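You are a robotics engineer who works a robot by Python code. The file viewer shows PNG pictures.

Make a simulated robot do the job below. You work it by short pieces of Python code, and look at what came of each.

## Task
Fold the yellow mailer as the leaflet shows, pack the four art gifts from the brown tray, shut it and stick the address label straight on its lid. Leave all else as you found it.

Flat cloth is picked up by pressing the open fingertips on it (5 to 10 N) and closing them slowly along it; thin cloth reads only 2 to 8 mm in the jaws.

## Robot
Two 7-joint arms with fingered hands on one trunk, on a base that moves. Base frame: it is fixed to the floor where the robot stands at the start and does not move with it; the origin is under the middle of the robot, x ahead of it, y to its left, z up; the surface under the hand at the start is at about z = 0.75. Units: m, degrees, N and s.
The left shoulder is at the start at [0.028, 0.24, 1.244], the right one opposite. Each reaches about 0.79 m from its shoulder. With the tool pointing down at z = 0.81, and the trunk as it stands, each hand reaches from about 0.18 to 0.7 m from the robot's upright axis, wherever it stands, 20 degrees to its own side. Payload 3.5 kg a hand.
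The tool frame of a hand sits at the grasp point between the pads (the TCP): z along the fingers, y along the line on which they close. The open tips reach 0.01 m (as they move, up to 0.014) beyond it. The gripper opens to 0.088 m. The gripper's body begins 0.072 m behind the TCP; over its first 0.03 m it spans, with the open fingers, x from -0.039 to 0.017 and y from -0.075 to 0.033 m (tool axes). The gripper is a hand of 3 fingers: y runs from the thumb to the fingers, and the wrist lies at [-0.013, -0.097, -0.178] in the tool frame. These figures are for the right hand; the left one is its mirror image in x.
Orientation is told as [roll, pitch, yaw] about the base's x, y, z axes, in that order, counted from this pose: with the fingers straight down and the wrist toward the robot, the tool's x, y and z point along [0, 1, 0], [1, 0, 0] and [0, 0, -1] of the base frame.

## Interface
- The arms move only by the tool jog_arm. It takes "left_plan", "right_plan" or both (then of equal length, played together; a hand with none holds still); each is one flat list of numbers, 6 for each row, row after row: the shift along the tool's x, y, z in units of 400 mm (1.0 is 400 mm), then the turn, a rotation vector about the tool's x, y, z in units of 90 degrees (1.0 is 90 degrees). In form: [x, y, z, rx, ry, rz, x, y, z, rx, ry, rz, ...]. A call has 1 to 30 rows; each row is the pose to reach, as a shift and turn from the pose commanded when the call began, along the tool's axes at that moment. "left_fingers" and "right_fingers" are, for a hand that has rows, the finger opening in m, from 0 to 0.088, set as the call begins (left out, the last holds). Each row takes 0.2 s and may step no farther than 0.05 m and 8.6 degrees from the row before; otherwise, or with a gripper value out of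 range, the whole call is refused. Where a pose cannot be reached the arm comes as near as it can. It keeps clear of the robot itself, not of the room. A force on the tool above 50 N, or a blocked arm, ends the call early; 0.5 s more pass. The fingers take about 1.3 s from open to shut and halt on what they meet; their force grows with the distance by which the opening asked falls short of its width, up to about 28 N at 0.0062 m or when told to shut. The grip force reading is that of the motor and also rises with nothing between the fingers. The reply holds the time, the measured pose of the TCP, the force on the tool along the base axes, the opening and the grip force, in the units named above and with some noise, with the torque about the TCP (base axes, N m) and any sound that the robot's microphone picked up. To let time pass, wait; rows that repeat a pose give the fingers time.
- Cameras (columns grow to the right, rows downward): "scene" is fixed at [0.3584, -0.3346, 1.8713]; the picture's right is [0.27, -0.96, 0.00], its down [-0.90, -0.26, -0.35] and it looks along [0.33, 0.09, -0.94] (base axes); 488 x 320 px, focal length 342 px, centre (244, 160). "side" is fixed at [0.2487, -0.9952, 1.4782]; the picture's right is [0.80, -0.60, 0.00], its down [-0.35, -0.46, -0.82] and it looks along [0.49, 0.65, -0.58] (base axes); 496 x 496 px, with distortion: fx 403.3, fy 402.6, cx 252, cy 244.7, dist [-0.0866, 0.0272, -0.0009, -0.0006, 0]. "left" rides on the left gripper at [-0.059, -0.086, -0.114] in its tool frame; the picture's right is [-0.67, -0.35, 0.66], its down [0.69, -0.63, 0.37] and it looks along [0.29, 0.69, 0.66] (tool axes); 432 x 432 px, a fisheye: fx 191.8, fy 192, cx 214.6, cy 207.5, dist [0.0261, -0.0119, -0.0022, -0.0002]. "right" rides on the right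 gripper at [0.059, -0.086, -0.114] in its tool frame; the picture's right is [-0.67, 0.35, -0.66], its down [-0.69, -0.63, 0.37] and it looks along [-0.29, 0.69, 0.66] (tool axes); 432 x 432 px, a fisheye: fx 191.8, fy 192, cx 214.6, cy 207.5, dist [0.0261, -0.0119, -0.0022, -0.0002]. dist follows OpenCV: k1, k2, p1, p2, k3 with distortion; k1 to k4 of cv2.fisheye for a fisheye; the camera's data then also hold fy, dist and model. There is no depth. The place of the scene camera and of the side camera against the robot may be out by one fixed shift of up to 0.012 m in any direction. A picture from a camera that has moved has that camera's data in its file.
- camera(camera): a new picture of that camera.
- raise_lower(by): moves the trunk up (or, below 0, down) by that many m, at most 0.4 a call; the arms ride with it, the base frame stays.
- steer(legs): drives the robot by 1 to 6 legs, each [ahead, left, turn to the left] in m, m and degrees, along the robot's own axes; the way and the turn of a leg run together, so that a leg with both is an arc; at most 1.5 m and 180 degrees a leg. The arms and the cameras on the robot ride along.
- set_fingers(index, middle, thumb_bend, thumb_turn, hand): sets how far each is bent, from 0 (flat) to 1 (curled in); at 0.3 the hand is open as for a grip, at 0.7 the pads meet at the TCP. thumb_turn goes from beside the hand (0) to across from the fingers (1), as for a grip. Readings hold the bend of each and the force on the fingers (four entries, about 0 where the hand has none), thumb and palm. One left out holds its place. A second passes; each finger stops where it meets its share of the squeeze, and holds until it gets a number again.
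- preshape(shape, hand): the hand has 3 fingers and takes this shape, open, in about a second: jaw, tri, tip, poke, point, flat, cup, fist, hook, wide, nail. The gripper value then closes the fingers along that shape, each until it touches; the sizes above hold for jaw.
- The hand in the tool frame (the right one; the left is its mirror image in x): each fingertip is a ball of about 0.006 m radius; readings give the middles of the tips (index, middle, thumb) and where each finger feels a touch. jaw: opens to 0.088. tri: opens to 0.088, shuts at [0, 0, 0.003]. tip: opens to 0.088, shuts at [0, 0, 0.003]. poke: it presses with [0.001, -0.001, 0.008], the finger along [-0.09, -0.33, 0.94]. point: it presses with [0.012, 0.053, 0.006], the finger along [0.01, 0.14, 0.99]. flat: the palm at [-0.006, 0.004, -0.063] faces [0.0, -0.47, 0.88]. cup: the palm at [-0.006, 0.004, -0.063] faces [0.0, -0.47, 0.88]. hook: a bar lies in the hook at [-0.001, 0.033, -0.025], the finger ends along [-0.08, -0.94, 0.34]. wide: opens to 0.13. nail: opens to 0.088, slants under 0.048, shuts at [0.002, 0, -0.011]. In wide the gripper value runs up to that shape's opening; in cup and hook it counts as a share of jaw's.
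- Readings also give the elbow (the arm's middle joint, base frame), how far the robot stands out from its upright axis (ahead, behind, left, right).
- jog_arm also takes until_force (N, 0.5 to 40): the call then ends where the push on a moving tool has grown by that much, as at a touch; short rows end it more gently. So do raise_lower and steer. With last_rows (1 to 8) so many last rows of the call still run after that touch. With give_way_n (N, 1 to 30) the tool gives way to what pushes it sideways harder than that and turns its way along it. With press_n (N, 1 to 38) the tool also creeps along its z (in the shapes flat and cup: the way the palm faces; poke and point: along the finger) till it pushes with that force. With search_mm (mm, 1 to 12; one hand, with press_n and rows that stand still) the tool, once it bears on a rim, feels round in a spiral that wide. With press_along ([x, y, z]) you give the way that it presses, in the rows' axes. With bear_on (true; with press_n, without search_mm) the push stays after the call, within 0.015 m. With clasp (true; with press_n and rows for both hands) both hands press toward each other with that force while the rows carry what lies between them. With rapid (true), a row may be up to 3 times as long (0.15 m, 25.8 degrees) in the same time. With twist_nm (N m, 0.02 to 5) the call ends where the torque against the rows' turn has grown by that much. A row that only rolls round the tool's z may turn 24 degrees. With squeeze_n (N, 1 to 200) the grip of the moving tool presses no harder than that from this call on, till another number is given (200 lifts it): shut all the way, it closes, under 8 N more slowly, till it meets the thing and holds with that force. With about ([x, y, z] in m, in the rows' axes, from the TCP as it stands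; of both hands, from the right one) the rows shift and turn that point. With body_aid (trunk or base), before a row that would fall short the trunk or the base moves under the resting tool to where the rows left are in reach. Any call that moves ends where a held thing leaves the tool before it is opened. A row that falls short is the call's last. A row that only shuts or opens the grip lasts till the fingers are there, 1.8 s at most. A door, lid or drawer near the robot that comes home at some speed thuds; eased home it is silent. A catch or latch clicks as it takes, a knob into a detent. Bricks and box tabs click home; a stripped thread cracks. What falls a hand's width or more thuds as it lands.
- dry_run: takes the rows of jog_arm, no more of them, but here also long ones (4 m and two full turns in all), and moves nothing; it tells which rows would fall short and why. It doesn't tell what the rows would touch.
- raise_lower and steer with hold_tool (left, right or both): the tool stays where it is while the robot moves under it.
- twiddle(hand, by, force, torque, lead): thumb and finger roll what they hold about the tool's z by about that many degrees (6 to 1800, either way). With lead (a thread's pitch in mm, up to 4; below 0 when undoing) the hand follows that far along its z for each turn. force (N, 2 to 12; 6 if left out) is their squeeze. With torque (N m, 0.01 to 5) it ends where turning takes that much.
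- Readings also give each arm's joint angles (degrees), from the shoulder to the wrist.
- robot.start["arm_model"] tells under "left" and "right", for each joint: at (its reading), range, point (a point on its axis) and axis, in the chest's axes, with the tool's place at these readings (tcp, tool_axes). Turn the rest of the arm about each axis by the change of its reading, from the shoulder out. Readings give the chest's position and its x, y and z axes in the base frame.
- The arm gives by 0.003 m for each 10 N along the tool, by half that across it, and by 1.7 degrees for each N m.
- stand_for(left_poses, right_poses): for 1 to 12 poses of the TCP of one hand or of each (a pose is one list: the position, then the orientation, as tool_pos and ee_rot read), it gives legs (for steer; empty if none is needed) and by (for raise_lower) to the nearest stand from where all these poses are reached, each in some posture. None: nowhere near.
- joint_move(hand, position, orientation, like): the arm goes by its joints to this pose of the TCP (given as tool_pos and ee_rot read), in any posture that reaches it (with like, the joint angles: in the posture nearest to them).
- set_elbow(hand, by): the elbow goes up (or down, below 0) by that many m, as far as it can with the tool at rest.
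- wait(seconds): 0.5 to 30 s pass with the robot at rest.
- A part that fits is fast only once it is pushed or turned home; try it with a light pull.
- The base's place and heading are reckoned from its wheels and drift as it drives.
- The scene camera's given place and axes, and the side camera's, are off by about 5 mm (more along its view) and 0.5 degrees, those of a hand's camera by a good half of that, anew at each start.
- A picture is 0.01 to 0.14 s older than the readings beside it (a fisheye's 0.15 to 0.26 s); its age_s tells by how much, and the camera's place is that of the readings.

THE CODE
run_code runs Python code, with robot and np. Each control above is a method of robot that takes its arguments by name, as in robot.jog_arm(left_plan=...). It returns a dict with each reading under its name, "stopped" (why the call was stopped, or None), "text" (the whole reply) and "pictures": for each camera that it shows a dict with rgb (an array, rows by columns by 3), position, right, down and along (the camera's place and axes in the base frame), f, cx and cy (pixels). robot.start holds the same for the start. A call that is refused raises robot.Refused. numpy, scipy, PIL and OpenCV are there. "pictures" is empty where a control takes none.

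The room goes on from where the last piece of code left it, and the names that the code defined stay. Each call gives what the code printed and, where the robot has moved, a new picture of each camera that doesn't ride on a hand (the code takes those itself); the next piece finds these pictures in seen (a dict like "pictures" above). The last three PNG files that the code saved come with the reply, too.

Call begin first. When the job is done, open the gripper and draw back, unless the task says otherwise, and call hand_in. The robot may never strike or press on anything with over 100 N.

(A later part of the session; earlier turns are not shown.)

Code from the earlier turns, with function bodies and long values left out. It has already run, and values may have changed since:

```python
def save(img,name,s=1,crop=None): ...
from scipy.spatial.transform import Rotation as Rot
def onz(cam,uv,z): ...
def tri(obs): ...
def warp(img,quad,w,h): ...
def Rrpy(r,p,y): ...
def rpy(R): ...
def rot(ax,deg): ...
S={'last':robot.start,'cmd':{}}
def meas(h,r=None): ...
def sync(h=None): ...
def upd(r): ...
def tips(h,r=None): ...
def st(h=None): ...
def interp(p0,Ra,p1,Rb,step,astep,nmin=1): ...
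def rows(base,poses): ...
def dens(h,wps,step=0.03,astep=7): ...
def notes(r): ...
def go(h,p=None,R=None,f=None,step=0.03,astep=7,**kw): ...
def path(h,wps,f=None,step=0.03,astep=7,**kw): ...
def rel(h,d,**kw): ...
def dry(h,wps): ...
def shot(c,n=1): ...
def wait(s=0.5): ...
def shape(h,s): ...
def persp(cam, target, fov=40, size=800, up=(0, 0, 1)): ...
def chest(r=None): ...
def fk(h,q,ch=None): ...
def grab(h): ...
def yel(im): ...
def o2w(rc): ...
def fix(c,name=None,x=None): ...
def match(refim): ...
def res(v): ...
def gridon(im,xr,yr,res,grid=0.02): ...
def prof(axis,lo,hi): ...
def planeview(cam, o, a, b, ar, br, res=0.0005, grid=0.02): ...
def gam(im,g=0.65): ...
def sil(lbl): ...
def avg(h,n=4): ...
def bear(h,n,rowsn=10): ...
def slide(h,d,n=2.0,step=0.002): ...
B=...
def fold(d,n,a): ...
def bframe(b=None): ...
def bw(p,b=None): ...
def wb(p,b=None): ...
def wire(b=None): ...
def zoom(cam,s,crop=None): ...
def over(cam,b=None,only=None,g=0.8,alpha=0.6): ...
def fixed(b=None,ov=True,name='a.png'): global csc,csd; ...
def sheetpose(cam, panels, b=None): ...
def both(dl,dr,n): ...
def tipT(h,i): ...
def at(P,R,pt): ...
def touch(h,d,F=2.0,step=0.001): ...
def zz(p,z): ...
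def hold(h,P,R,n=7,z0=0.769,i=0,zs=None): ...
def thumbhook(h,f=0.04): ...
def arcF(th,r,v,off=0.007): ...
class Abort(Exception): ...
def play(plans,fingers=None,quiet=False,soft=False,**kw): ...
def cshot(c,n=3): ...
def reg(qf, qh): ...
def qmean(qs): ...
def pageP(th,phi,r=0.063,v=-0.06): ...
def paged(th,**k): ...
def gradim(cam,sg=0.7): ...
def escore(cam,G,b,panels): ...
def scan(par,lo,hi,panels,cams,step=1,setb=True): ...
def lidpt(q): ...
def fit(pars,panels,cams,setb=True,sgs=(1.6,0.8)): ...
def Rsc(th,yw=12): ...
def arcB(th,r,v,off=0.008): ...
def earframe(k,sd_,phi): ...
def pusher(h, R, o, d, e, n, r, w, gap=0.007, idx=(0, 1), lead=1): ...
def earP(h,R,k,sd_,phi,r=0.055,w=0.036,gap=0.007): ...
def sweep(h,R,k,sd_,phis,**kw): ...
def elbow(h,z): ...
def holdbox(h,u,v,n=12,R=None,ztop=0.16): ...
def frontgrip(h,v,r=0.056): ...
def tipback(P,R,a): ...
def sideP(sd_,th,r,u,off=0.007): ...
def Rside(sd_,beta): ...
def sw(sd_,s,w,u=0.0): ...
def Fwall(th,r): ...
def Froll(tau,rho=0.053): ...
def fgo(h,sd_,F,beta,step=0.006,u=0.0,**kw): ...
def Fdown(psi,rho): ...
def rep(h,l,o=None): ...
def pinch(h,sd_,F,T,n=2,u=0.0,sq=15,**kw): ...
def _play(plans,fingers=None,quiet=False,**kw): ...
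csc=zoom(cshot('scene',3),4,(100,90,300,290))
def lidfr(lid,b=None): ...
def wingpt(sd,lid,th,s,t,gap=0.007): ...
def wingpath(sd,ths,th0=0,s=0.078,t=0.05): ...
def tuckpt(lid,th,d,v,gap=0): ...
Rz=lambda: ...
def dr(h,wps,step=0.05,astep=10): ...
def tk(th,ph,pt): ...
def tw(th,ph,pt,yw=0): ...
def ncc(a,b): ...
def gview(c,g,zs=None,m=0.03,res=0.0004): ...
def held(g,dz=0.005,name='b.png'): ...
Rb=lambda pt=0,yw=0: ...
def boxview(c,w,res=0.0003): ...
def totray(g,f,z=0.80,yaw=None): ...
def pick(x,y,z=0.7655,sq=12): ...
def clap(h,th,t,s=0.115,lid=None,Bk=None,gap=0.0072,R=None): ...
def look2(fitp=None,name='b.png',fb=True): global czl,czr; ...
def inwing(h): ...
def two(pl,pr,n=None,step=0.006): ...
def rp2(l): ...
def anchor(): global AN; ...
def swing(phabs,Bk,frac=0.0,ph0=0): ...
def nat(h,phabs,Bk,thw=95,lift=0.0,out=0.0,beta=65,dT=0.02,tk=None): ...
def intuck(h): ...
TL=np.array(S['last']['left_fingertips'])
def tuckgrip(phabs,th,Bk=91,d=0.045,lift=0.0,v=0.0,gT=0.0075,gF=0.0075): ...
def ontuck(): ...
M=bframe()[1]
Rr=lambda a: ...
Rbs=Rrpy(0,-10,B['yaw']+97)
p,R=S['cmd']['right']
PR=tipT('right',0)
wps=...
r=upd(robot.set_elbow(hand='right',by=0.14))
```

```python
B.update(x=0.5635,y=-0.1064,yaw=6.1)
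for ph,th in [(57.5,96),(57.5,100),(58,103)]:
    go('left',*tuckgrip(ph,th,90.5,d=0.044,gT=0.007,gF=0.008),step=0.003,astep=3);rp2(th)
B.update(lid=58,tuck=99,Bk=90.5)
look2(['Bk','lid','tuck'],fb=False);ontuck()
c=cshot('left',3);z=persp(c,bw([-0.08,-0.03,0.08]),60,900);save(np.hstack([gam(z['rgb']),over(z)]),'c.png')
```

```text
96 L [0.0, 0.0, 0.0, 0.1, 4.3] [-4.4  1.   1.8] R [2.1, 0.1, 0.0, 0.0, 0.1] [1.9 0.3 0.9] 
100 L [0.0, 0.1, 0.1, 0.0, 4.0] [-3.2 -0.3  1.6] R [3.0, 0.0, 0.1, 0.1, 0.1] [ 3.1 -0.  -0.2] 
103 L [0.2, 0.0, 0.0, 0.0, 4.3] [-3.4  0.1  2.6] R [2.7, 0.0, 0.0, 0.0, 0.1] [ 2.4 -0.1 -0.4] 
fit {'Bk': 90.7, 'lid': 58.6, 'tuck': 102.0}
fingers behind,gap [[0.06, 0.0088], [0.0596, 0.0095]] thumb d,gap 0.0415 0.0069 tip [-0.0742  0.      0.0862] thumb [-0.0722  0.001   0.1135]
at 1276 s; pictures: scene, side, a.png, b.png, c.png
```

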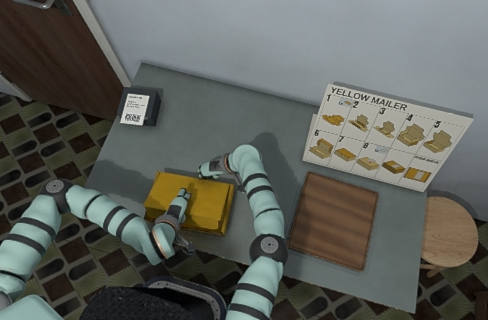

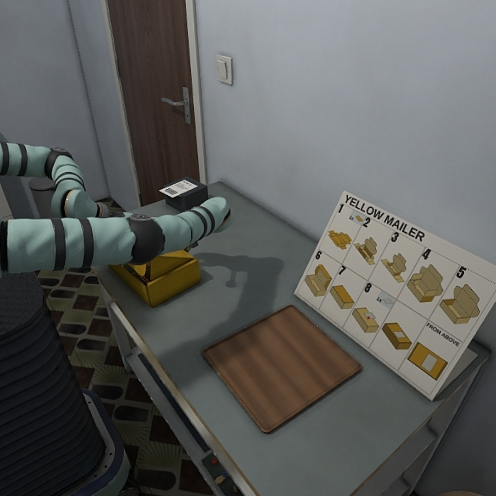

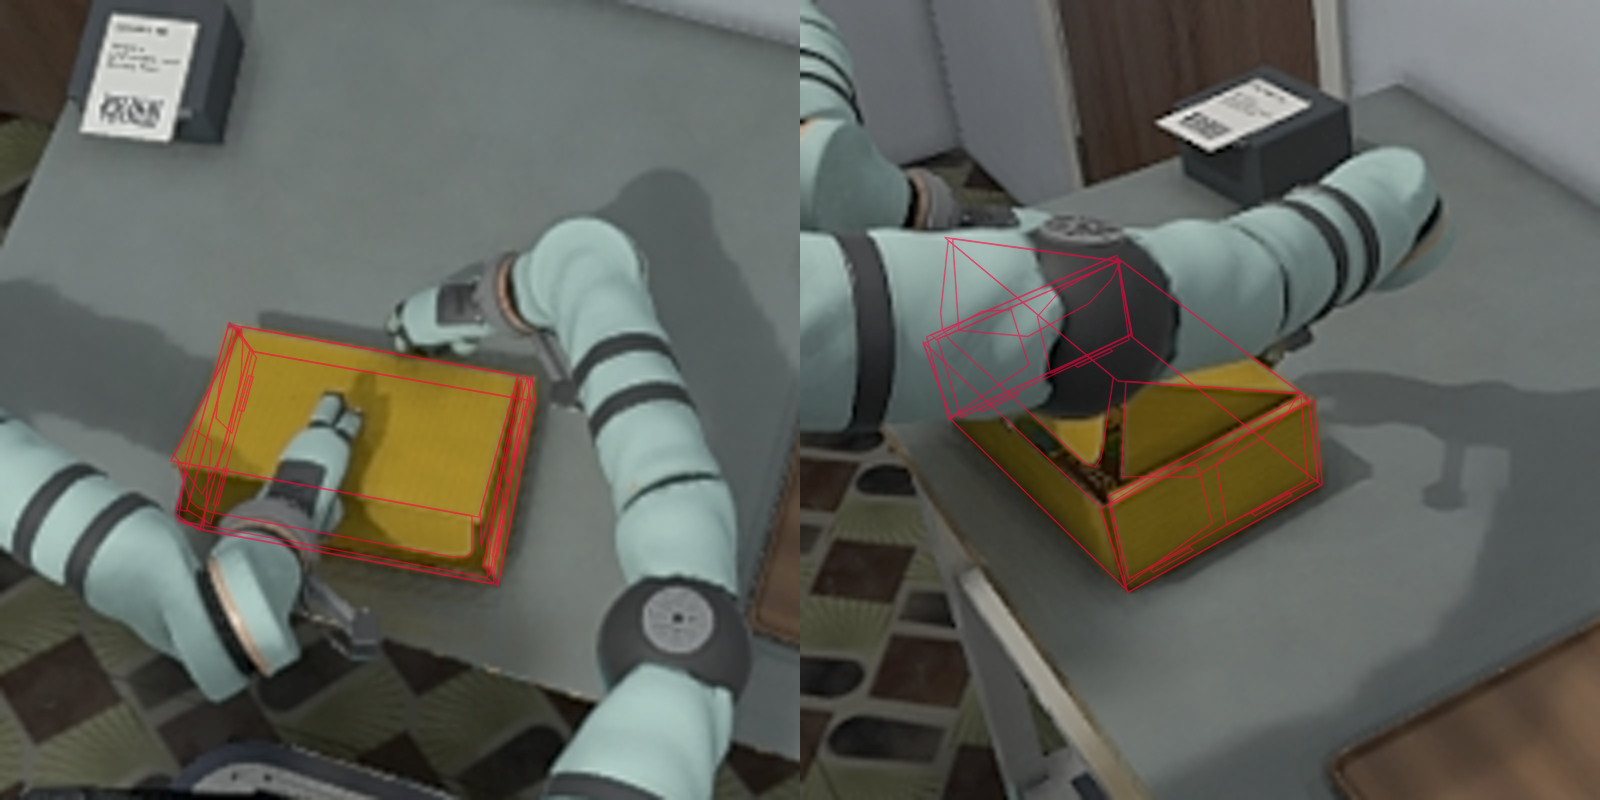

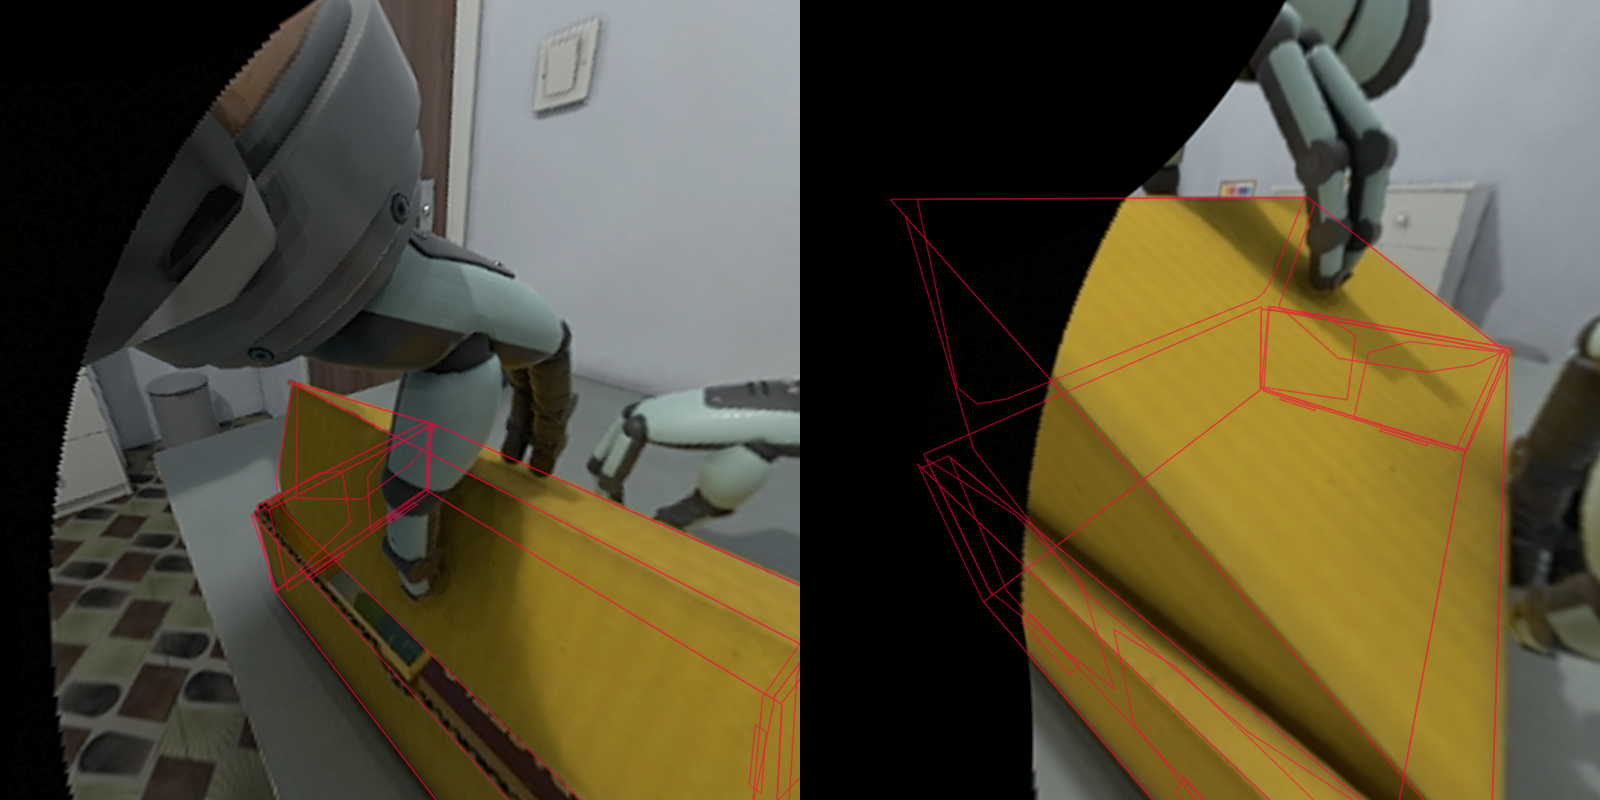

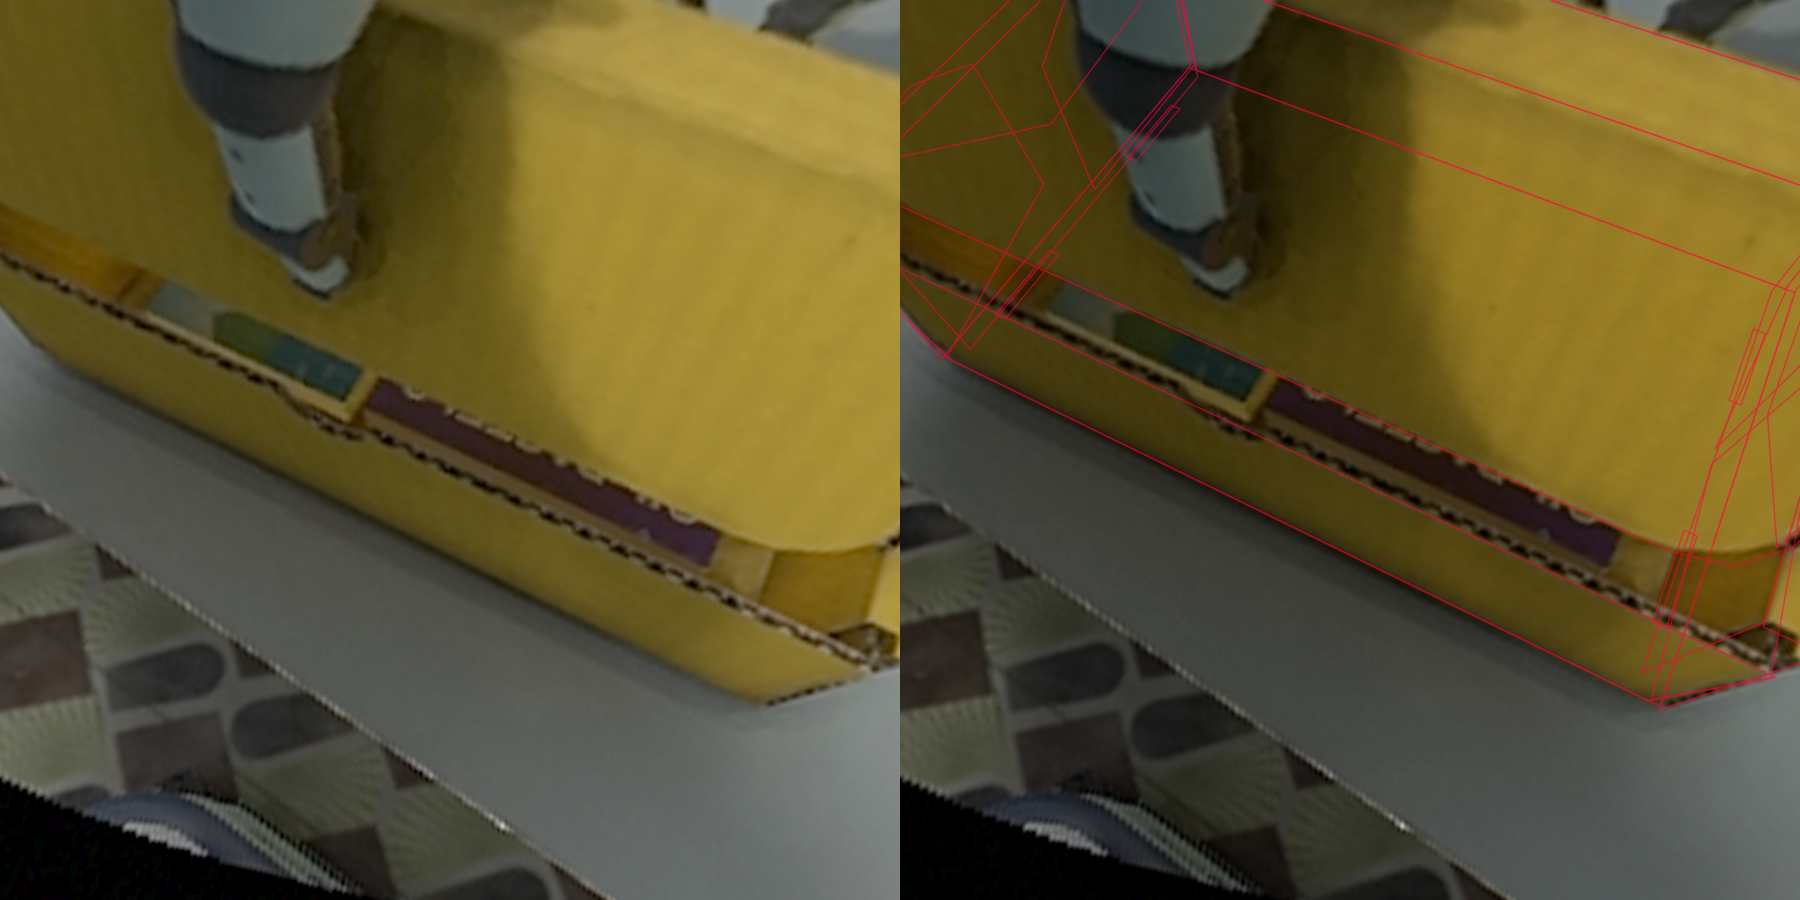

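```python
for ph,th in [(60,102.5),(62,102),(64,101.5),(66,101),(68,99.5),(70,97)]:
    go('left',*tuckgrip(ph,th,90.5,d=0.042,gT=0.007,gF=0.0075),step=0.003,astep=3);rp2(ph)
B.update(lid=69.5,tuck=96,Bk=90.5)
look2(['Bk','lid','tuck'],fb=False);ontuck();st()
c=cshot('left',3);z=persp(c,bw([-0.08,-0.03,0.08]),60,900);save(np.hstack([gam(z['rgb']),over(z)]),'c.png')
```

```text
60 L [0.0, 0.0, 0.0, 0.0, 3.9] [-4.1  0.   1.7] R [2.2, 0.1, 0.0, 0.0, 0.0] [2.  0.1 0. ] 
62 L [0.0, 0.1, 0.0, 0.0, 3.4] [-2.8 -0.2  1.1] R [3.6, 0.2, 0.1, 0.0, 0.1] [ 3.3 -0.2  0.2] 
64 L [0.1, 0.1, 0.0, 0.0, 3.3] [-3.5  0.4  2. ] R [2.9, 0.1, 0.0, 0.0, 0.0] [2.8 1.  0.5] 
66 L [0.0, 0.0, 0.0, 0.0, 3.1] [-2.3 -0.3  2. ] R [2.7, 0.0, 0.1, 0.1, 0.0] [ 2.3 -0.1  0. ] 
68 L [0.3, 0.3, 0.0, 0.0, 2.9] [-2.  -1.   2.3] R [1.9, 0.0, 0.0, 0.1, 0.1] [ 2.4  1.1 -0.6] 
70 L [0.4, 0.5, 0.0, 0.1, 2.4] [-2.   0.1  2. ] R [3.0, 0.0, 0.0, 0.0, 0.0] [ 3.6 -0.6 -0.4] 
fit {'Bk': 91.2, 'lid': 67.8, 'tuck': 99.4}
fingers behind,gap [[0.0592, 0.0073], [0.0579, 0.0066]] thumb d,gap 0.0434 0.0077 tip [-0.0778  0.      0.0611] thumb [-0.0804 -0.      0.0868]
L p [0.5194, -0.1114, 0.8542] rot [0.6, -20.8, 5.4] F [-2.0, -0.1, 2.0] w 0.0629 ff [0.4, 0.5, 0.0, 0.1, 2.4, 0.1] q [65, 22, -80, 117, 56, -143, 155]
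R p [0.6574, -0.133, 0.8066] rot [0.2, -10.0, 103.3] F [3.6, -0.2, -0.4] w 0.0026 ff [3.0, 0.0, 0.0, 0.0, 0.0, 0.1] q [79, 26, -79, 42, 158, -75, -70]
at 1281 s; pictures: scene, side, a.png, b.png, c.png
```

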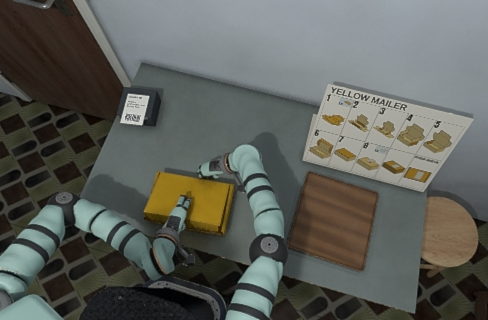

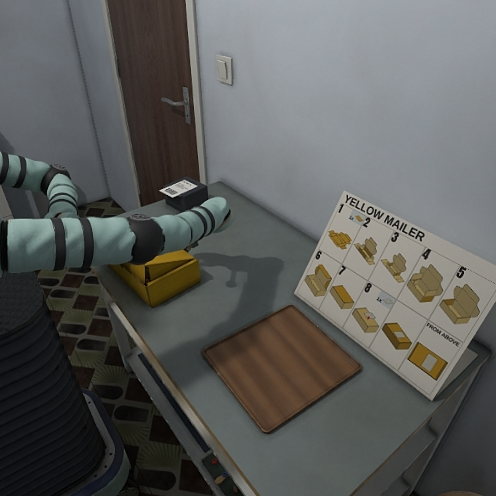

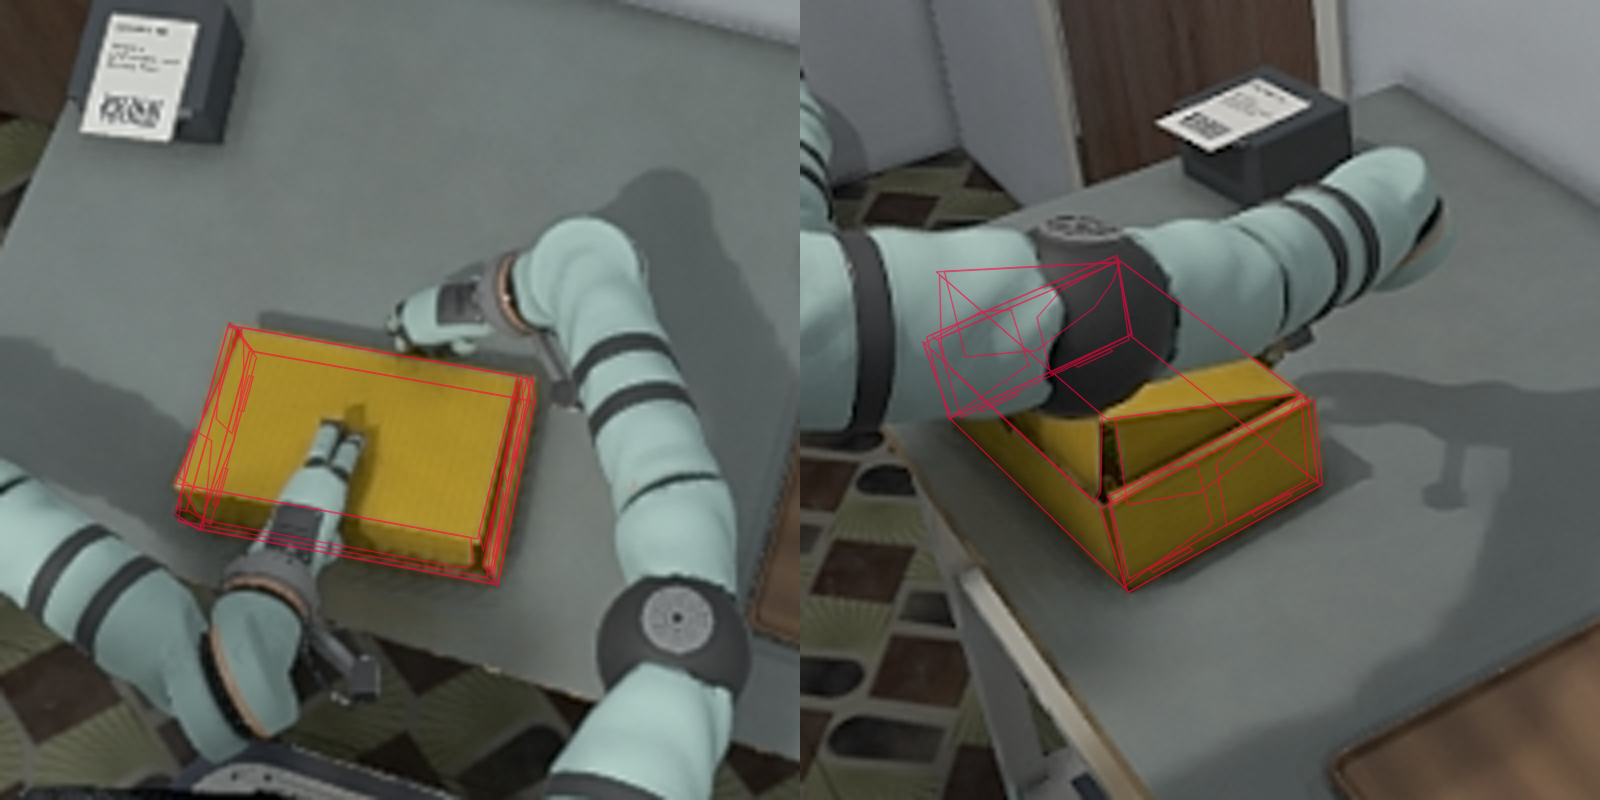

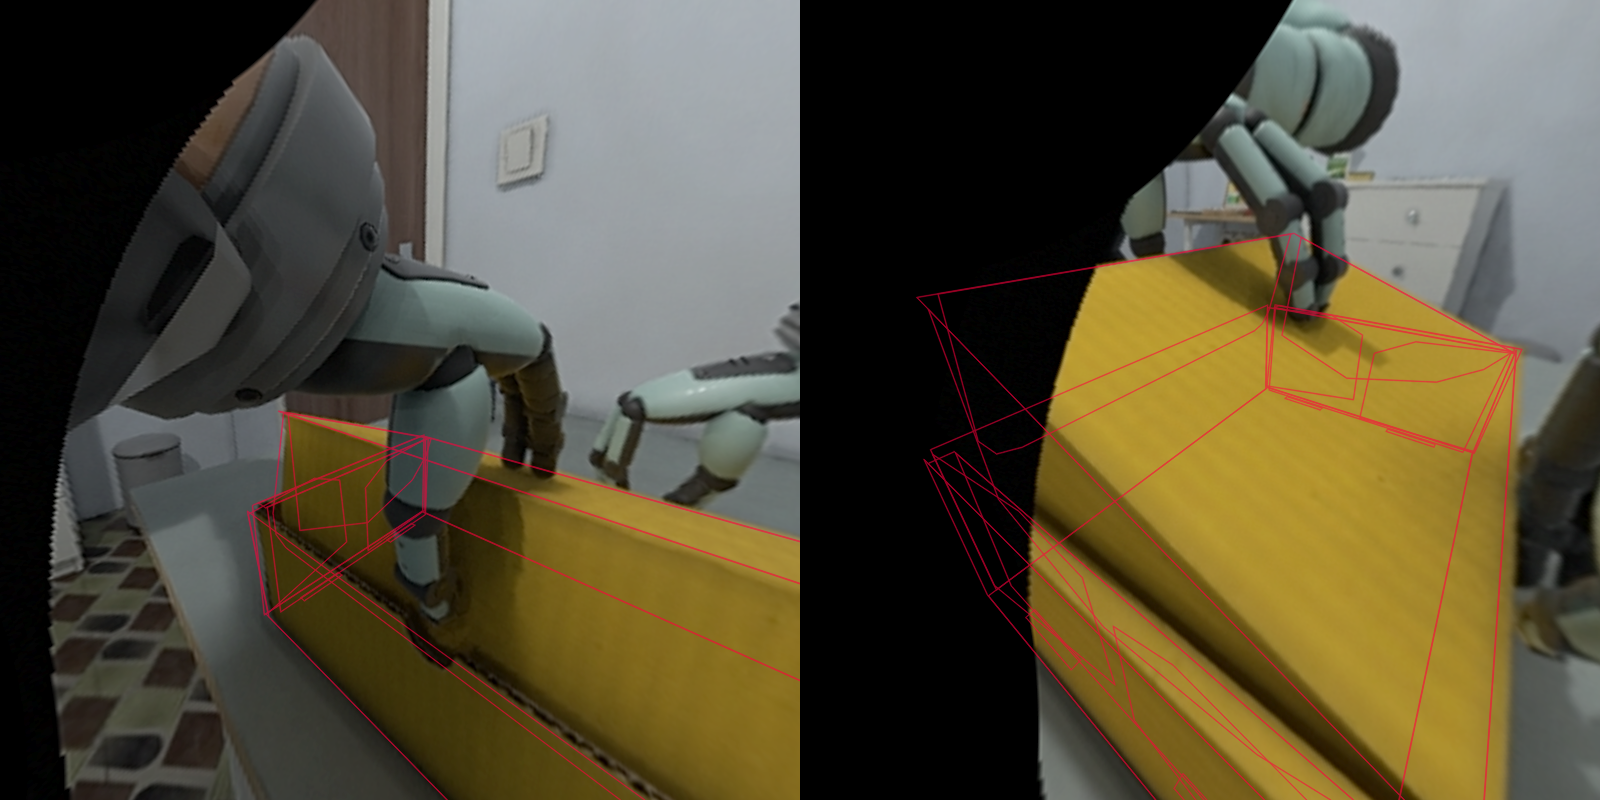

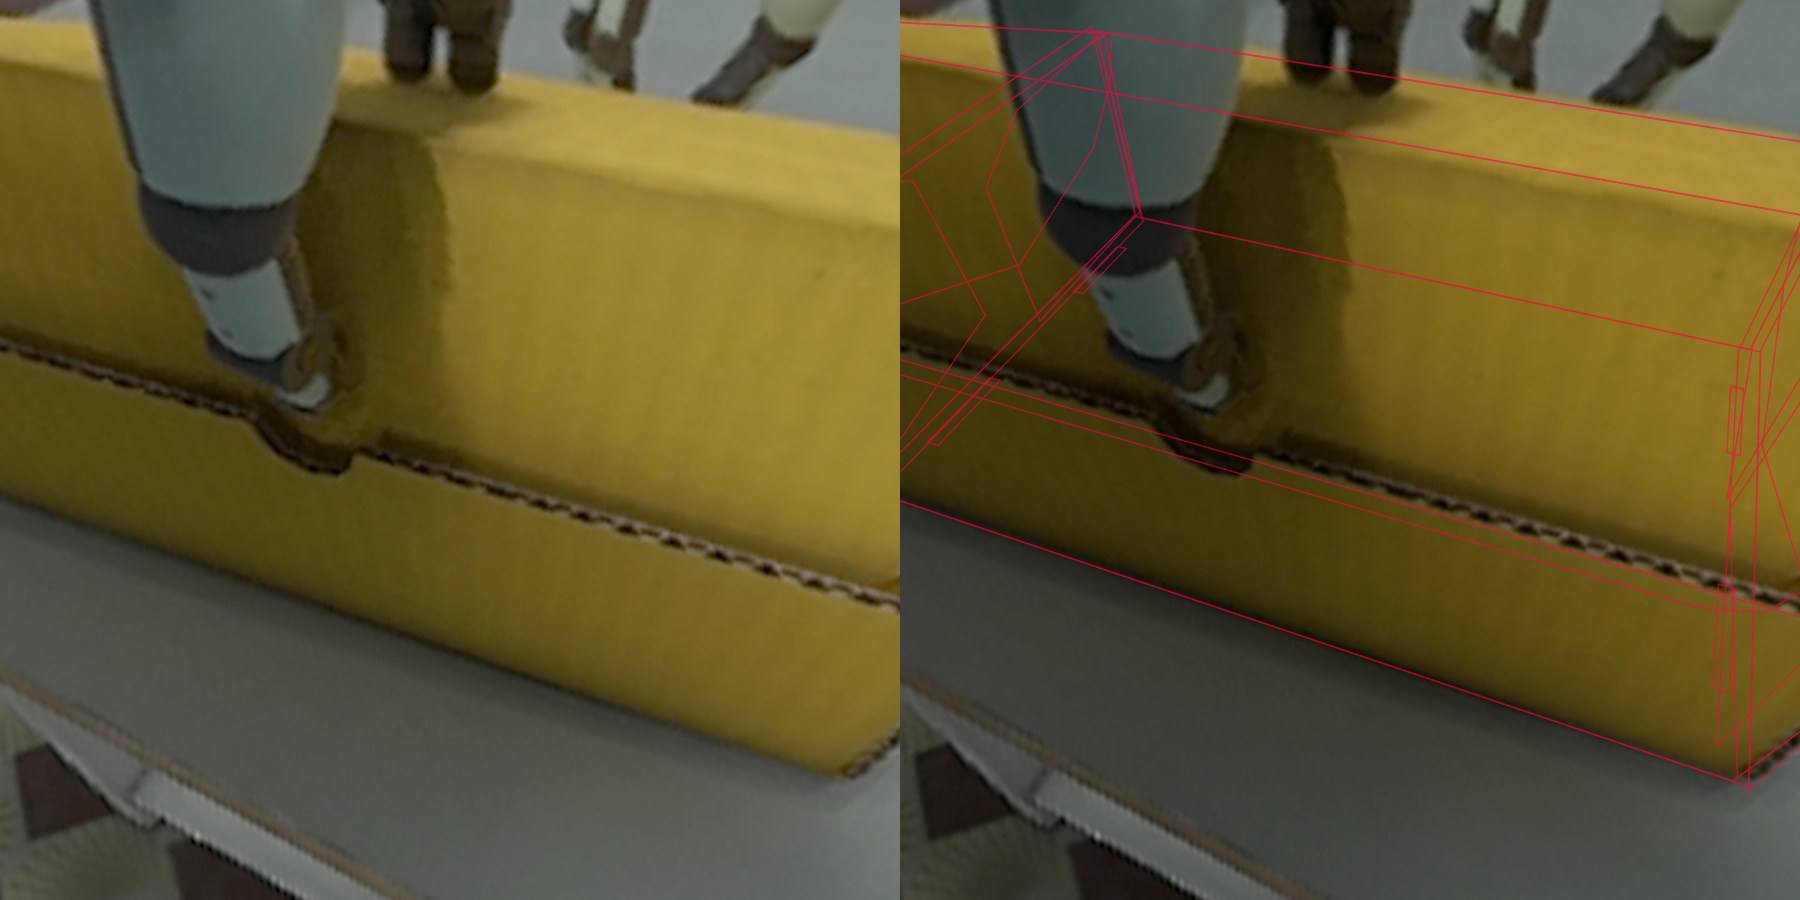

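```python
Rl=S['cmd']['left'][1];fm=TL[:2].mean(0)
def lidpress(ph,s,Bk=90.5,gap=0.0075,v=0.0025):
    b=dict(B,Bk=Bk);org,dd,n=lidfr(ph-(Bk-90),b);P=org+dd*s-n*gap;P[1]=v
    return (at(bw(P),Rl,fm),Rl)
print(wb(S['cmd']['left'][0]+Rl@fm),wb(lidpress(70,0.093)[0]+Rl@fm))
for ph,s in [(70.5,0.098),(71,0.105),(72,0.113),(74,0.12),(78,0.122),(82,0.122),(85,0.122),(88,0.122)]:
    go('left',*lidpress(ph,s),step=0.003);rp2(ph)
B.update(lid=87,tuck=88)
look2(['Bk','lid'],fb=False);print(np.round(wb(tips('left')),4))
```

```text
[-0.00800951  0.0023      0.11286639] [-0.00797203  0.0025      0.11285275]
70.5 L [0.8, 0.7, 0.0, 0.0, 0.1] [ 1.8 -0.6  1.2] R [0.5, 0.0, 0.0, 0.1, 0.1] [1.6 0.5 1. ] 
71 L [1.3, 0.9, 0.0, 0.0, 0.1] [ 1.1 -1.2  2.5] R [0.2, 0.1, 0.1, 0.0, 0.1] [ 0.5 -0.1 -0.1] 
72 L [1.7, 1.3, 0.0, 0.0, 0.0] [ 2.1 -0.4  3.2] R [0.1, 0.0, 0.1, 0.0, 0.0] [0.2 0.5 0.1] 
74 L [1.5, 1.1, 0.0, 0.0, 0.0] [1.1 0.2 2.3] R [0.0, 0.1, 0.0, 0.0, 0.0] [-0.4 -0.2  0.5] 
78 L [1.2, 1.2, 0.0, 0.0, 0.1] [ 0.5 -0.4  3. ] R [0.0, 0.0, 0.0, 0.1, 0.0] [ 0.   0.3 -0.8] 
82 L [0.3, 2.3, 0.0, 0.0, 0.0] [ 0.3 -0.2  2.6] R [0.0, 0.0, 0.0, 0.1, 0.0] [-0.1 -0.9  0.6] 
85 L [0.1, 1.0, 0.0, 0.1, 0.0] [ 1.2 -0.1  1. ] R [0.0, 0.0, 0.1, 0.0, 0.0] [ 0.5 -0.2 -0.5] 
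88 L [0.1, 1.9, 0.0, 0.0, 0.1] [0.  0.4 1.5] R [0.0, 0.0, 0.0, 0.0, 0.1] [-0.6 -0.6  0.4] 
fit {'Bk': 94.8, 'lid': 85.8}
[[-0.0434 -0.0052  0.0859]
 [-0.0454  0.0102  0.0869]
 [-0.1161  0.0011  0.0602]]
at 1289 s; pictures: scene, side, a.png, b.png
```

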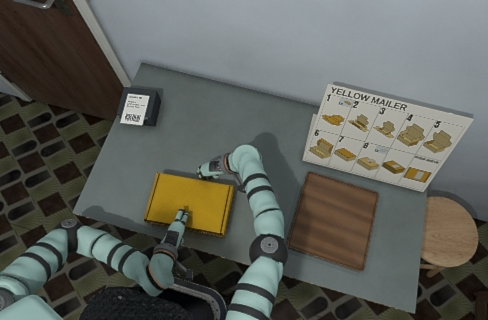

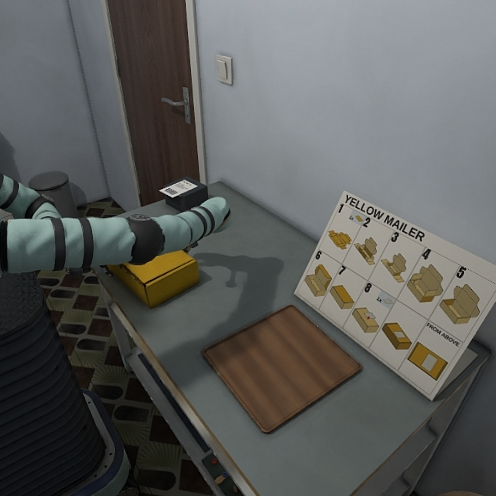

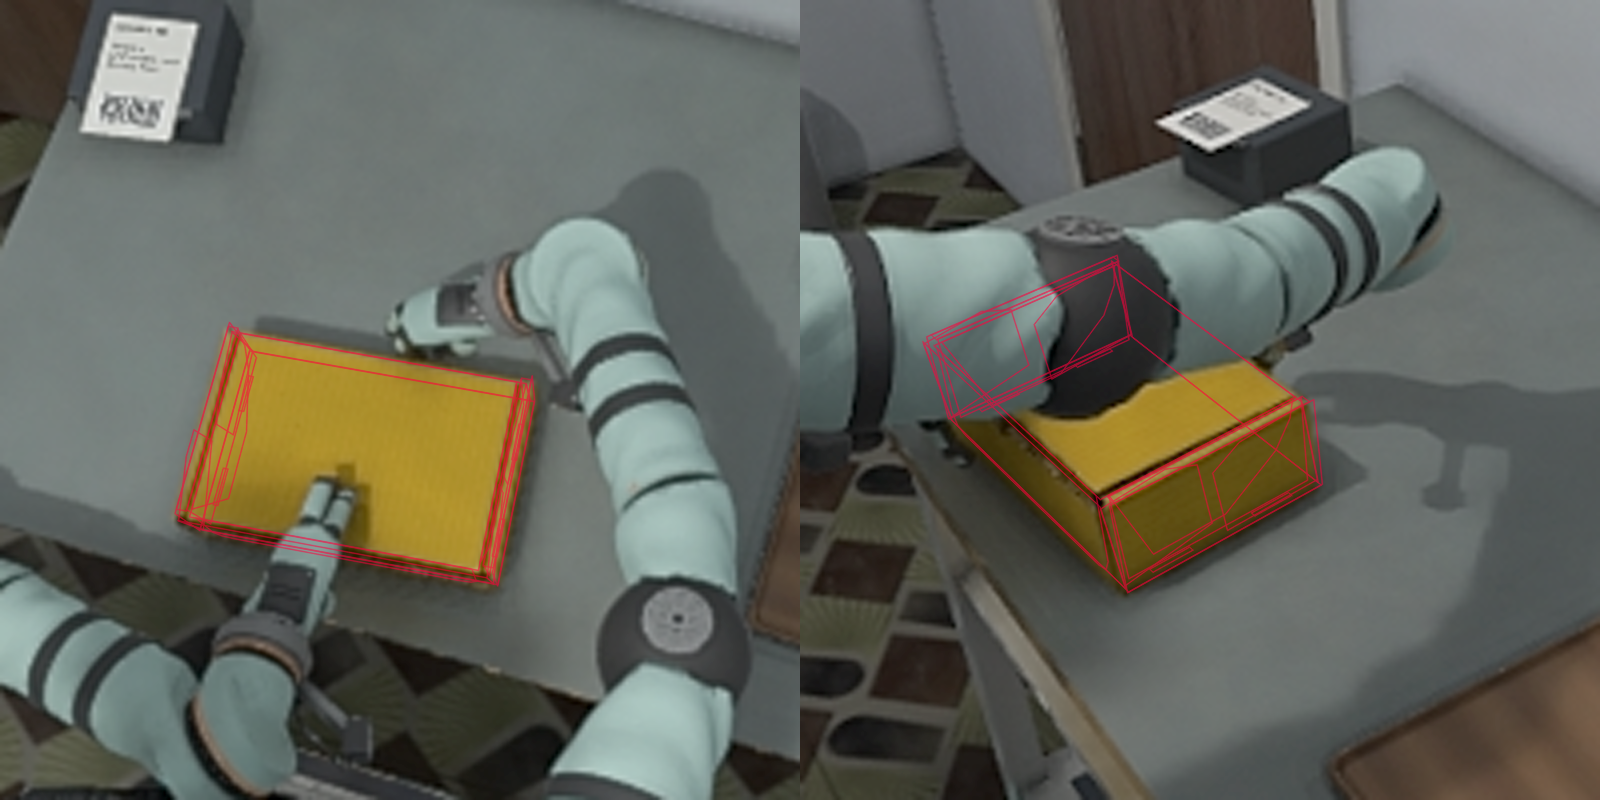

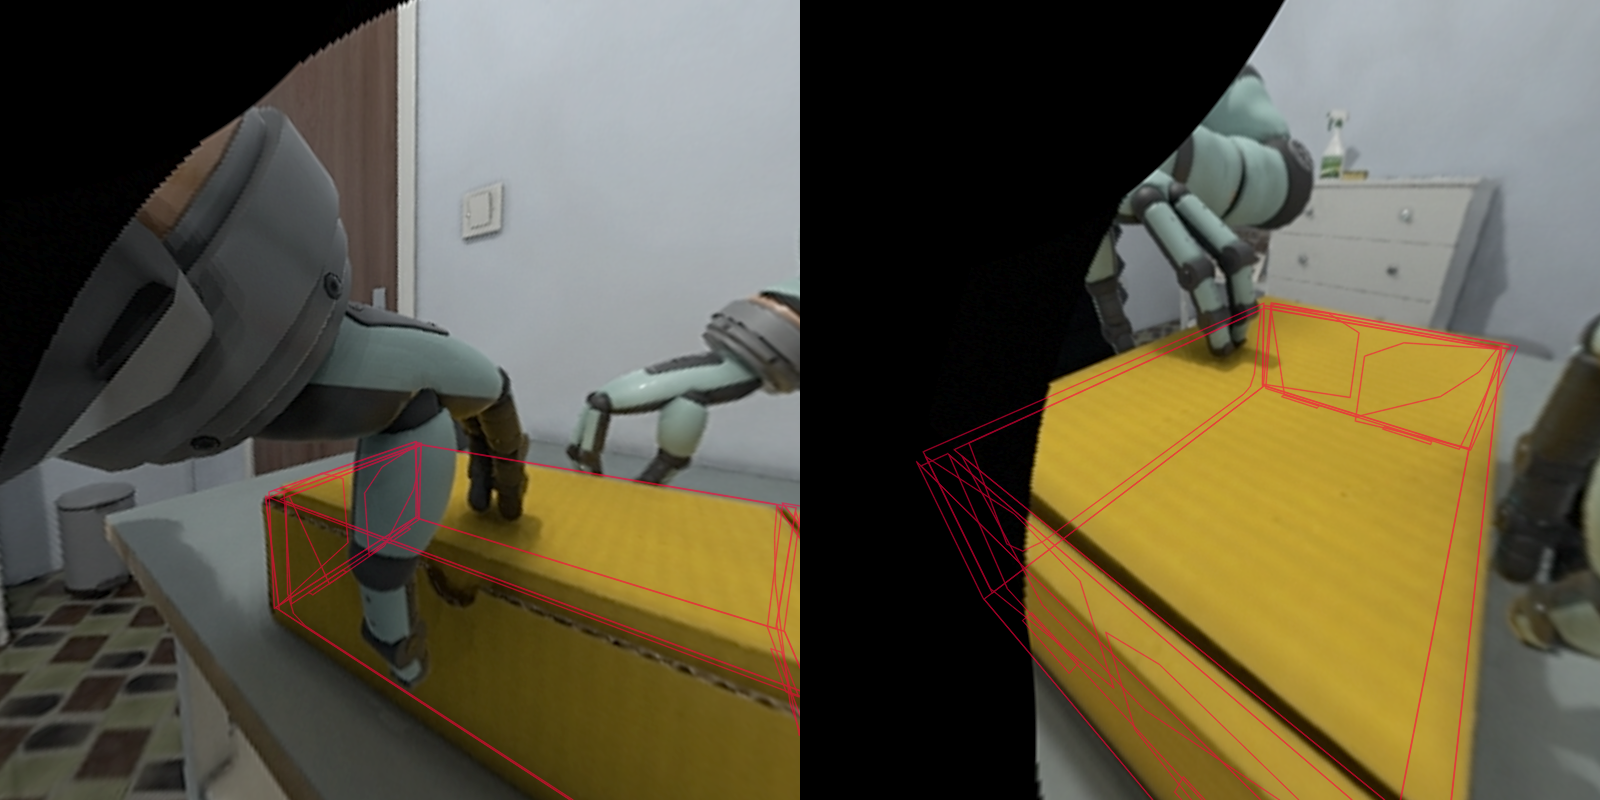

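```python
for k in range(10):
    rel('left',[0,0,-0.0013],step=0.002);r=S['last'];f=r['left_finger forces'];print(k,np.round(wb(tips('left'))[:2,2],4),f[:2],r['left_force'],r.get('heard'))
    if f[0]+f[1]>6.5: break
r=wait(1.0);print(r.get('heard'))
B.update(Bk=91,lid=90)
look2(None,fb=False)
```

```text
0 [0.0861 0.0859] [0.1, 1.7] [-0.5, 0.1, 2.0] None
1 [0.0826 0.0836] [0.2, 1.8] [-1.7, 0.5, 2.2] None
2 [0.0815 0.0825] [0.2, 1.7] [-0.3, -0.3, 2.3] None
3 [0.0816 0.0826] [0.4, 1.9] [0.4, -0.7, 2.5] None
4 [0.0806 0.0817] [0.2, 1.7] [-0.6, -1.4, 2.0] None
5 [0.0791 0.0802] [0.2, 1.7] [0.4, -1.0, 2.7] None
6 [0.0786 0.0799] [0.4, 3.3] [-0.2, -0.1, 3.8] None
7 [0.0777 0.0789] [0.5, 6.9] [-0.5, 0.7, 8.5] None
None
at 1294 s; pictures: scene, side, a.png, b.png
```

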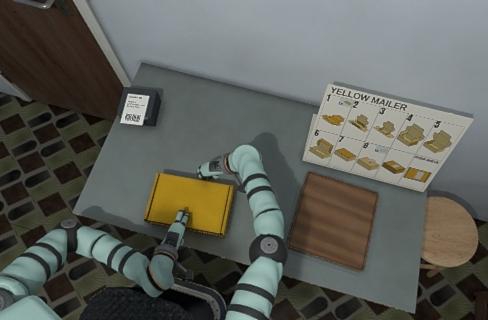

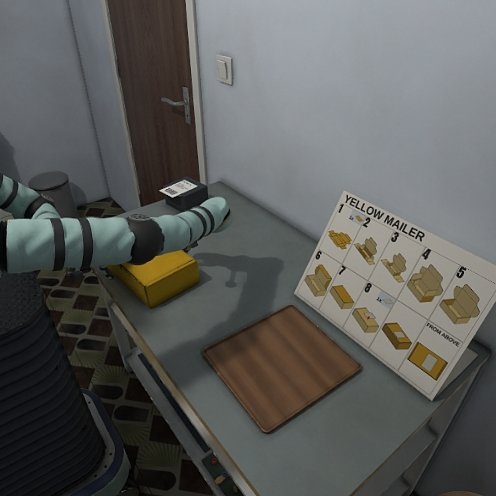

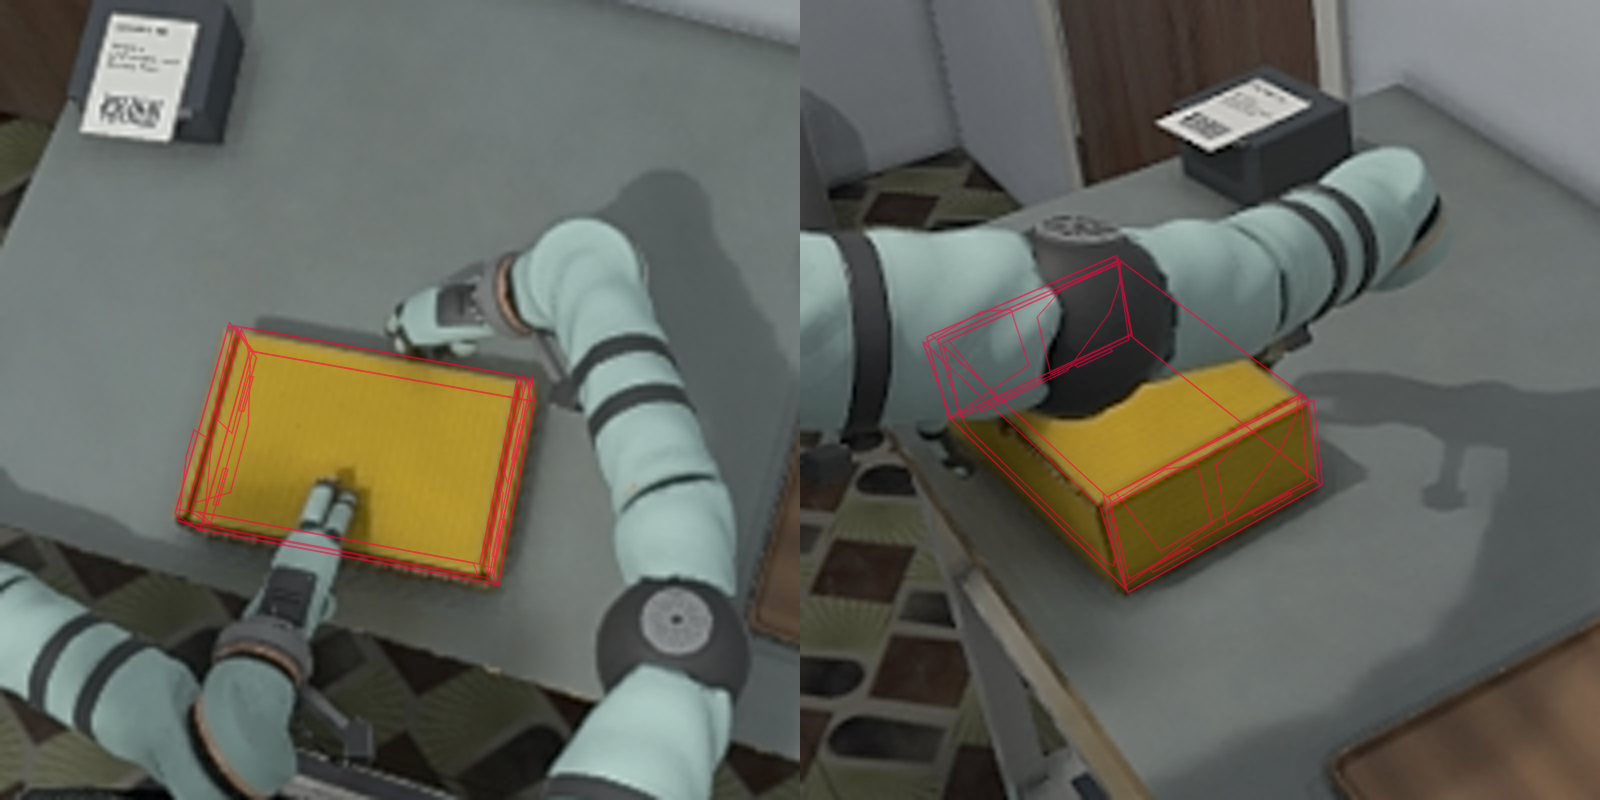

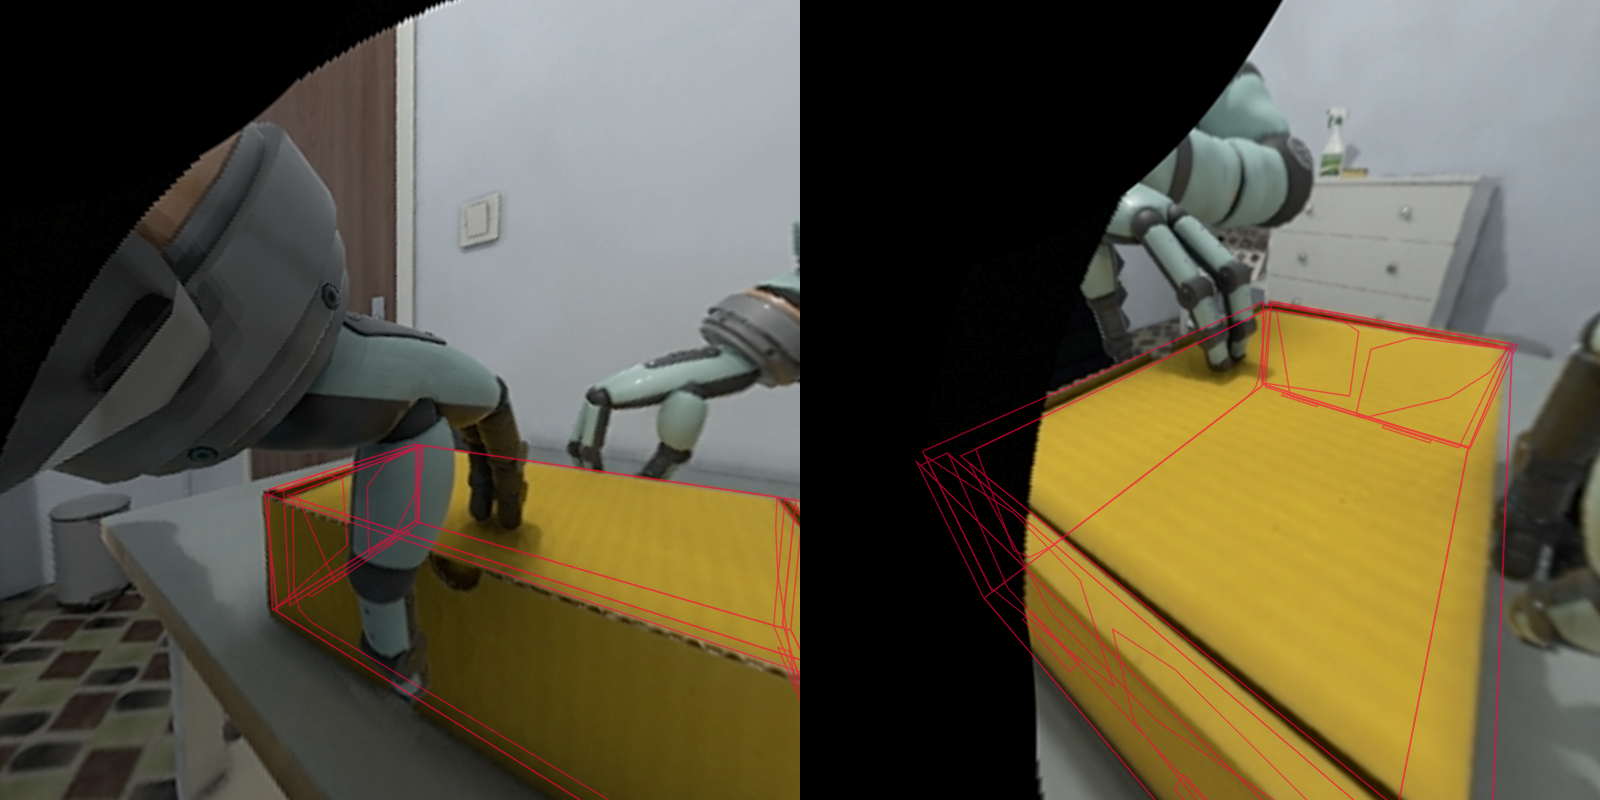

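```python
for k in range(8):
    rel('left',[0,0,0.0018],step=0.002);r=S['last'];f=r['left_finger forces'];print(k,np.round(wb(tips('left'))[:2,2],4),f[:2],r['left_force'],r.get('heard'))
rel('left',[0,0,0.02],step=0.005);r=wait(3);print(r['left_finger forces'])
B.update(Bk=91,lid=89)
look2(None,fb=False)
```

```text
0 [0.0806 0.0811] [0.0, 5.4] [0.2, 1.1, 5.5] None
1 [0.0802 0.0796] [0.1, 3.3] [0.9, 0.5, 3.3] None
2 [0.0811 0.0787] [0.1, 0.4] [0.4, 0.4, 0.2] None
3 [0.0829 0.0817] [0.0, 0.1] [-0.5, 0.1, -0.1] None
4 [0.0846 0.0833] [0.0, 0.0] [0.9, -0.5, -0.4] None
5 [0.0868 0.0855] [0.0, 0.0] [0.8, -0.7, -0.8] None
6 [0.0887 0.0874] [0.1, 0.1] [0.8, 0.6, 0.0] None
7 [0.0898 0.0885] [0.0, 0.1] [0.0, -0.2, -0.3] None
[0.0, 0.0, 0.1, 0.1, 0.0, 0.0]
at 1302 s; pictures: scene, side, a.png, b.png
```

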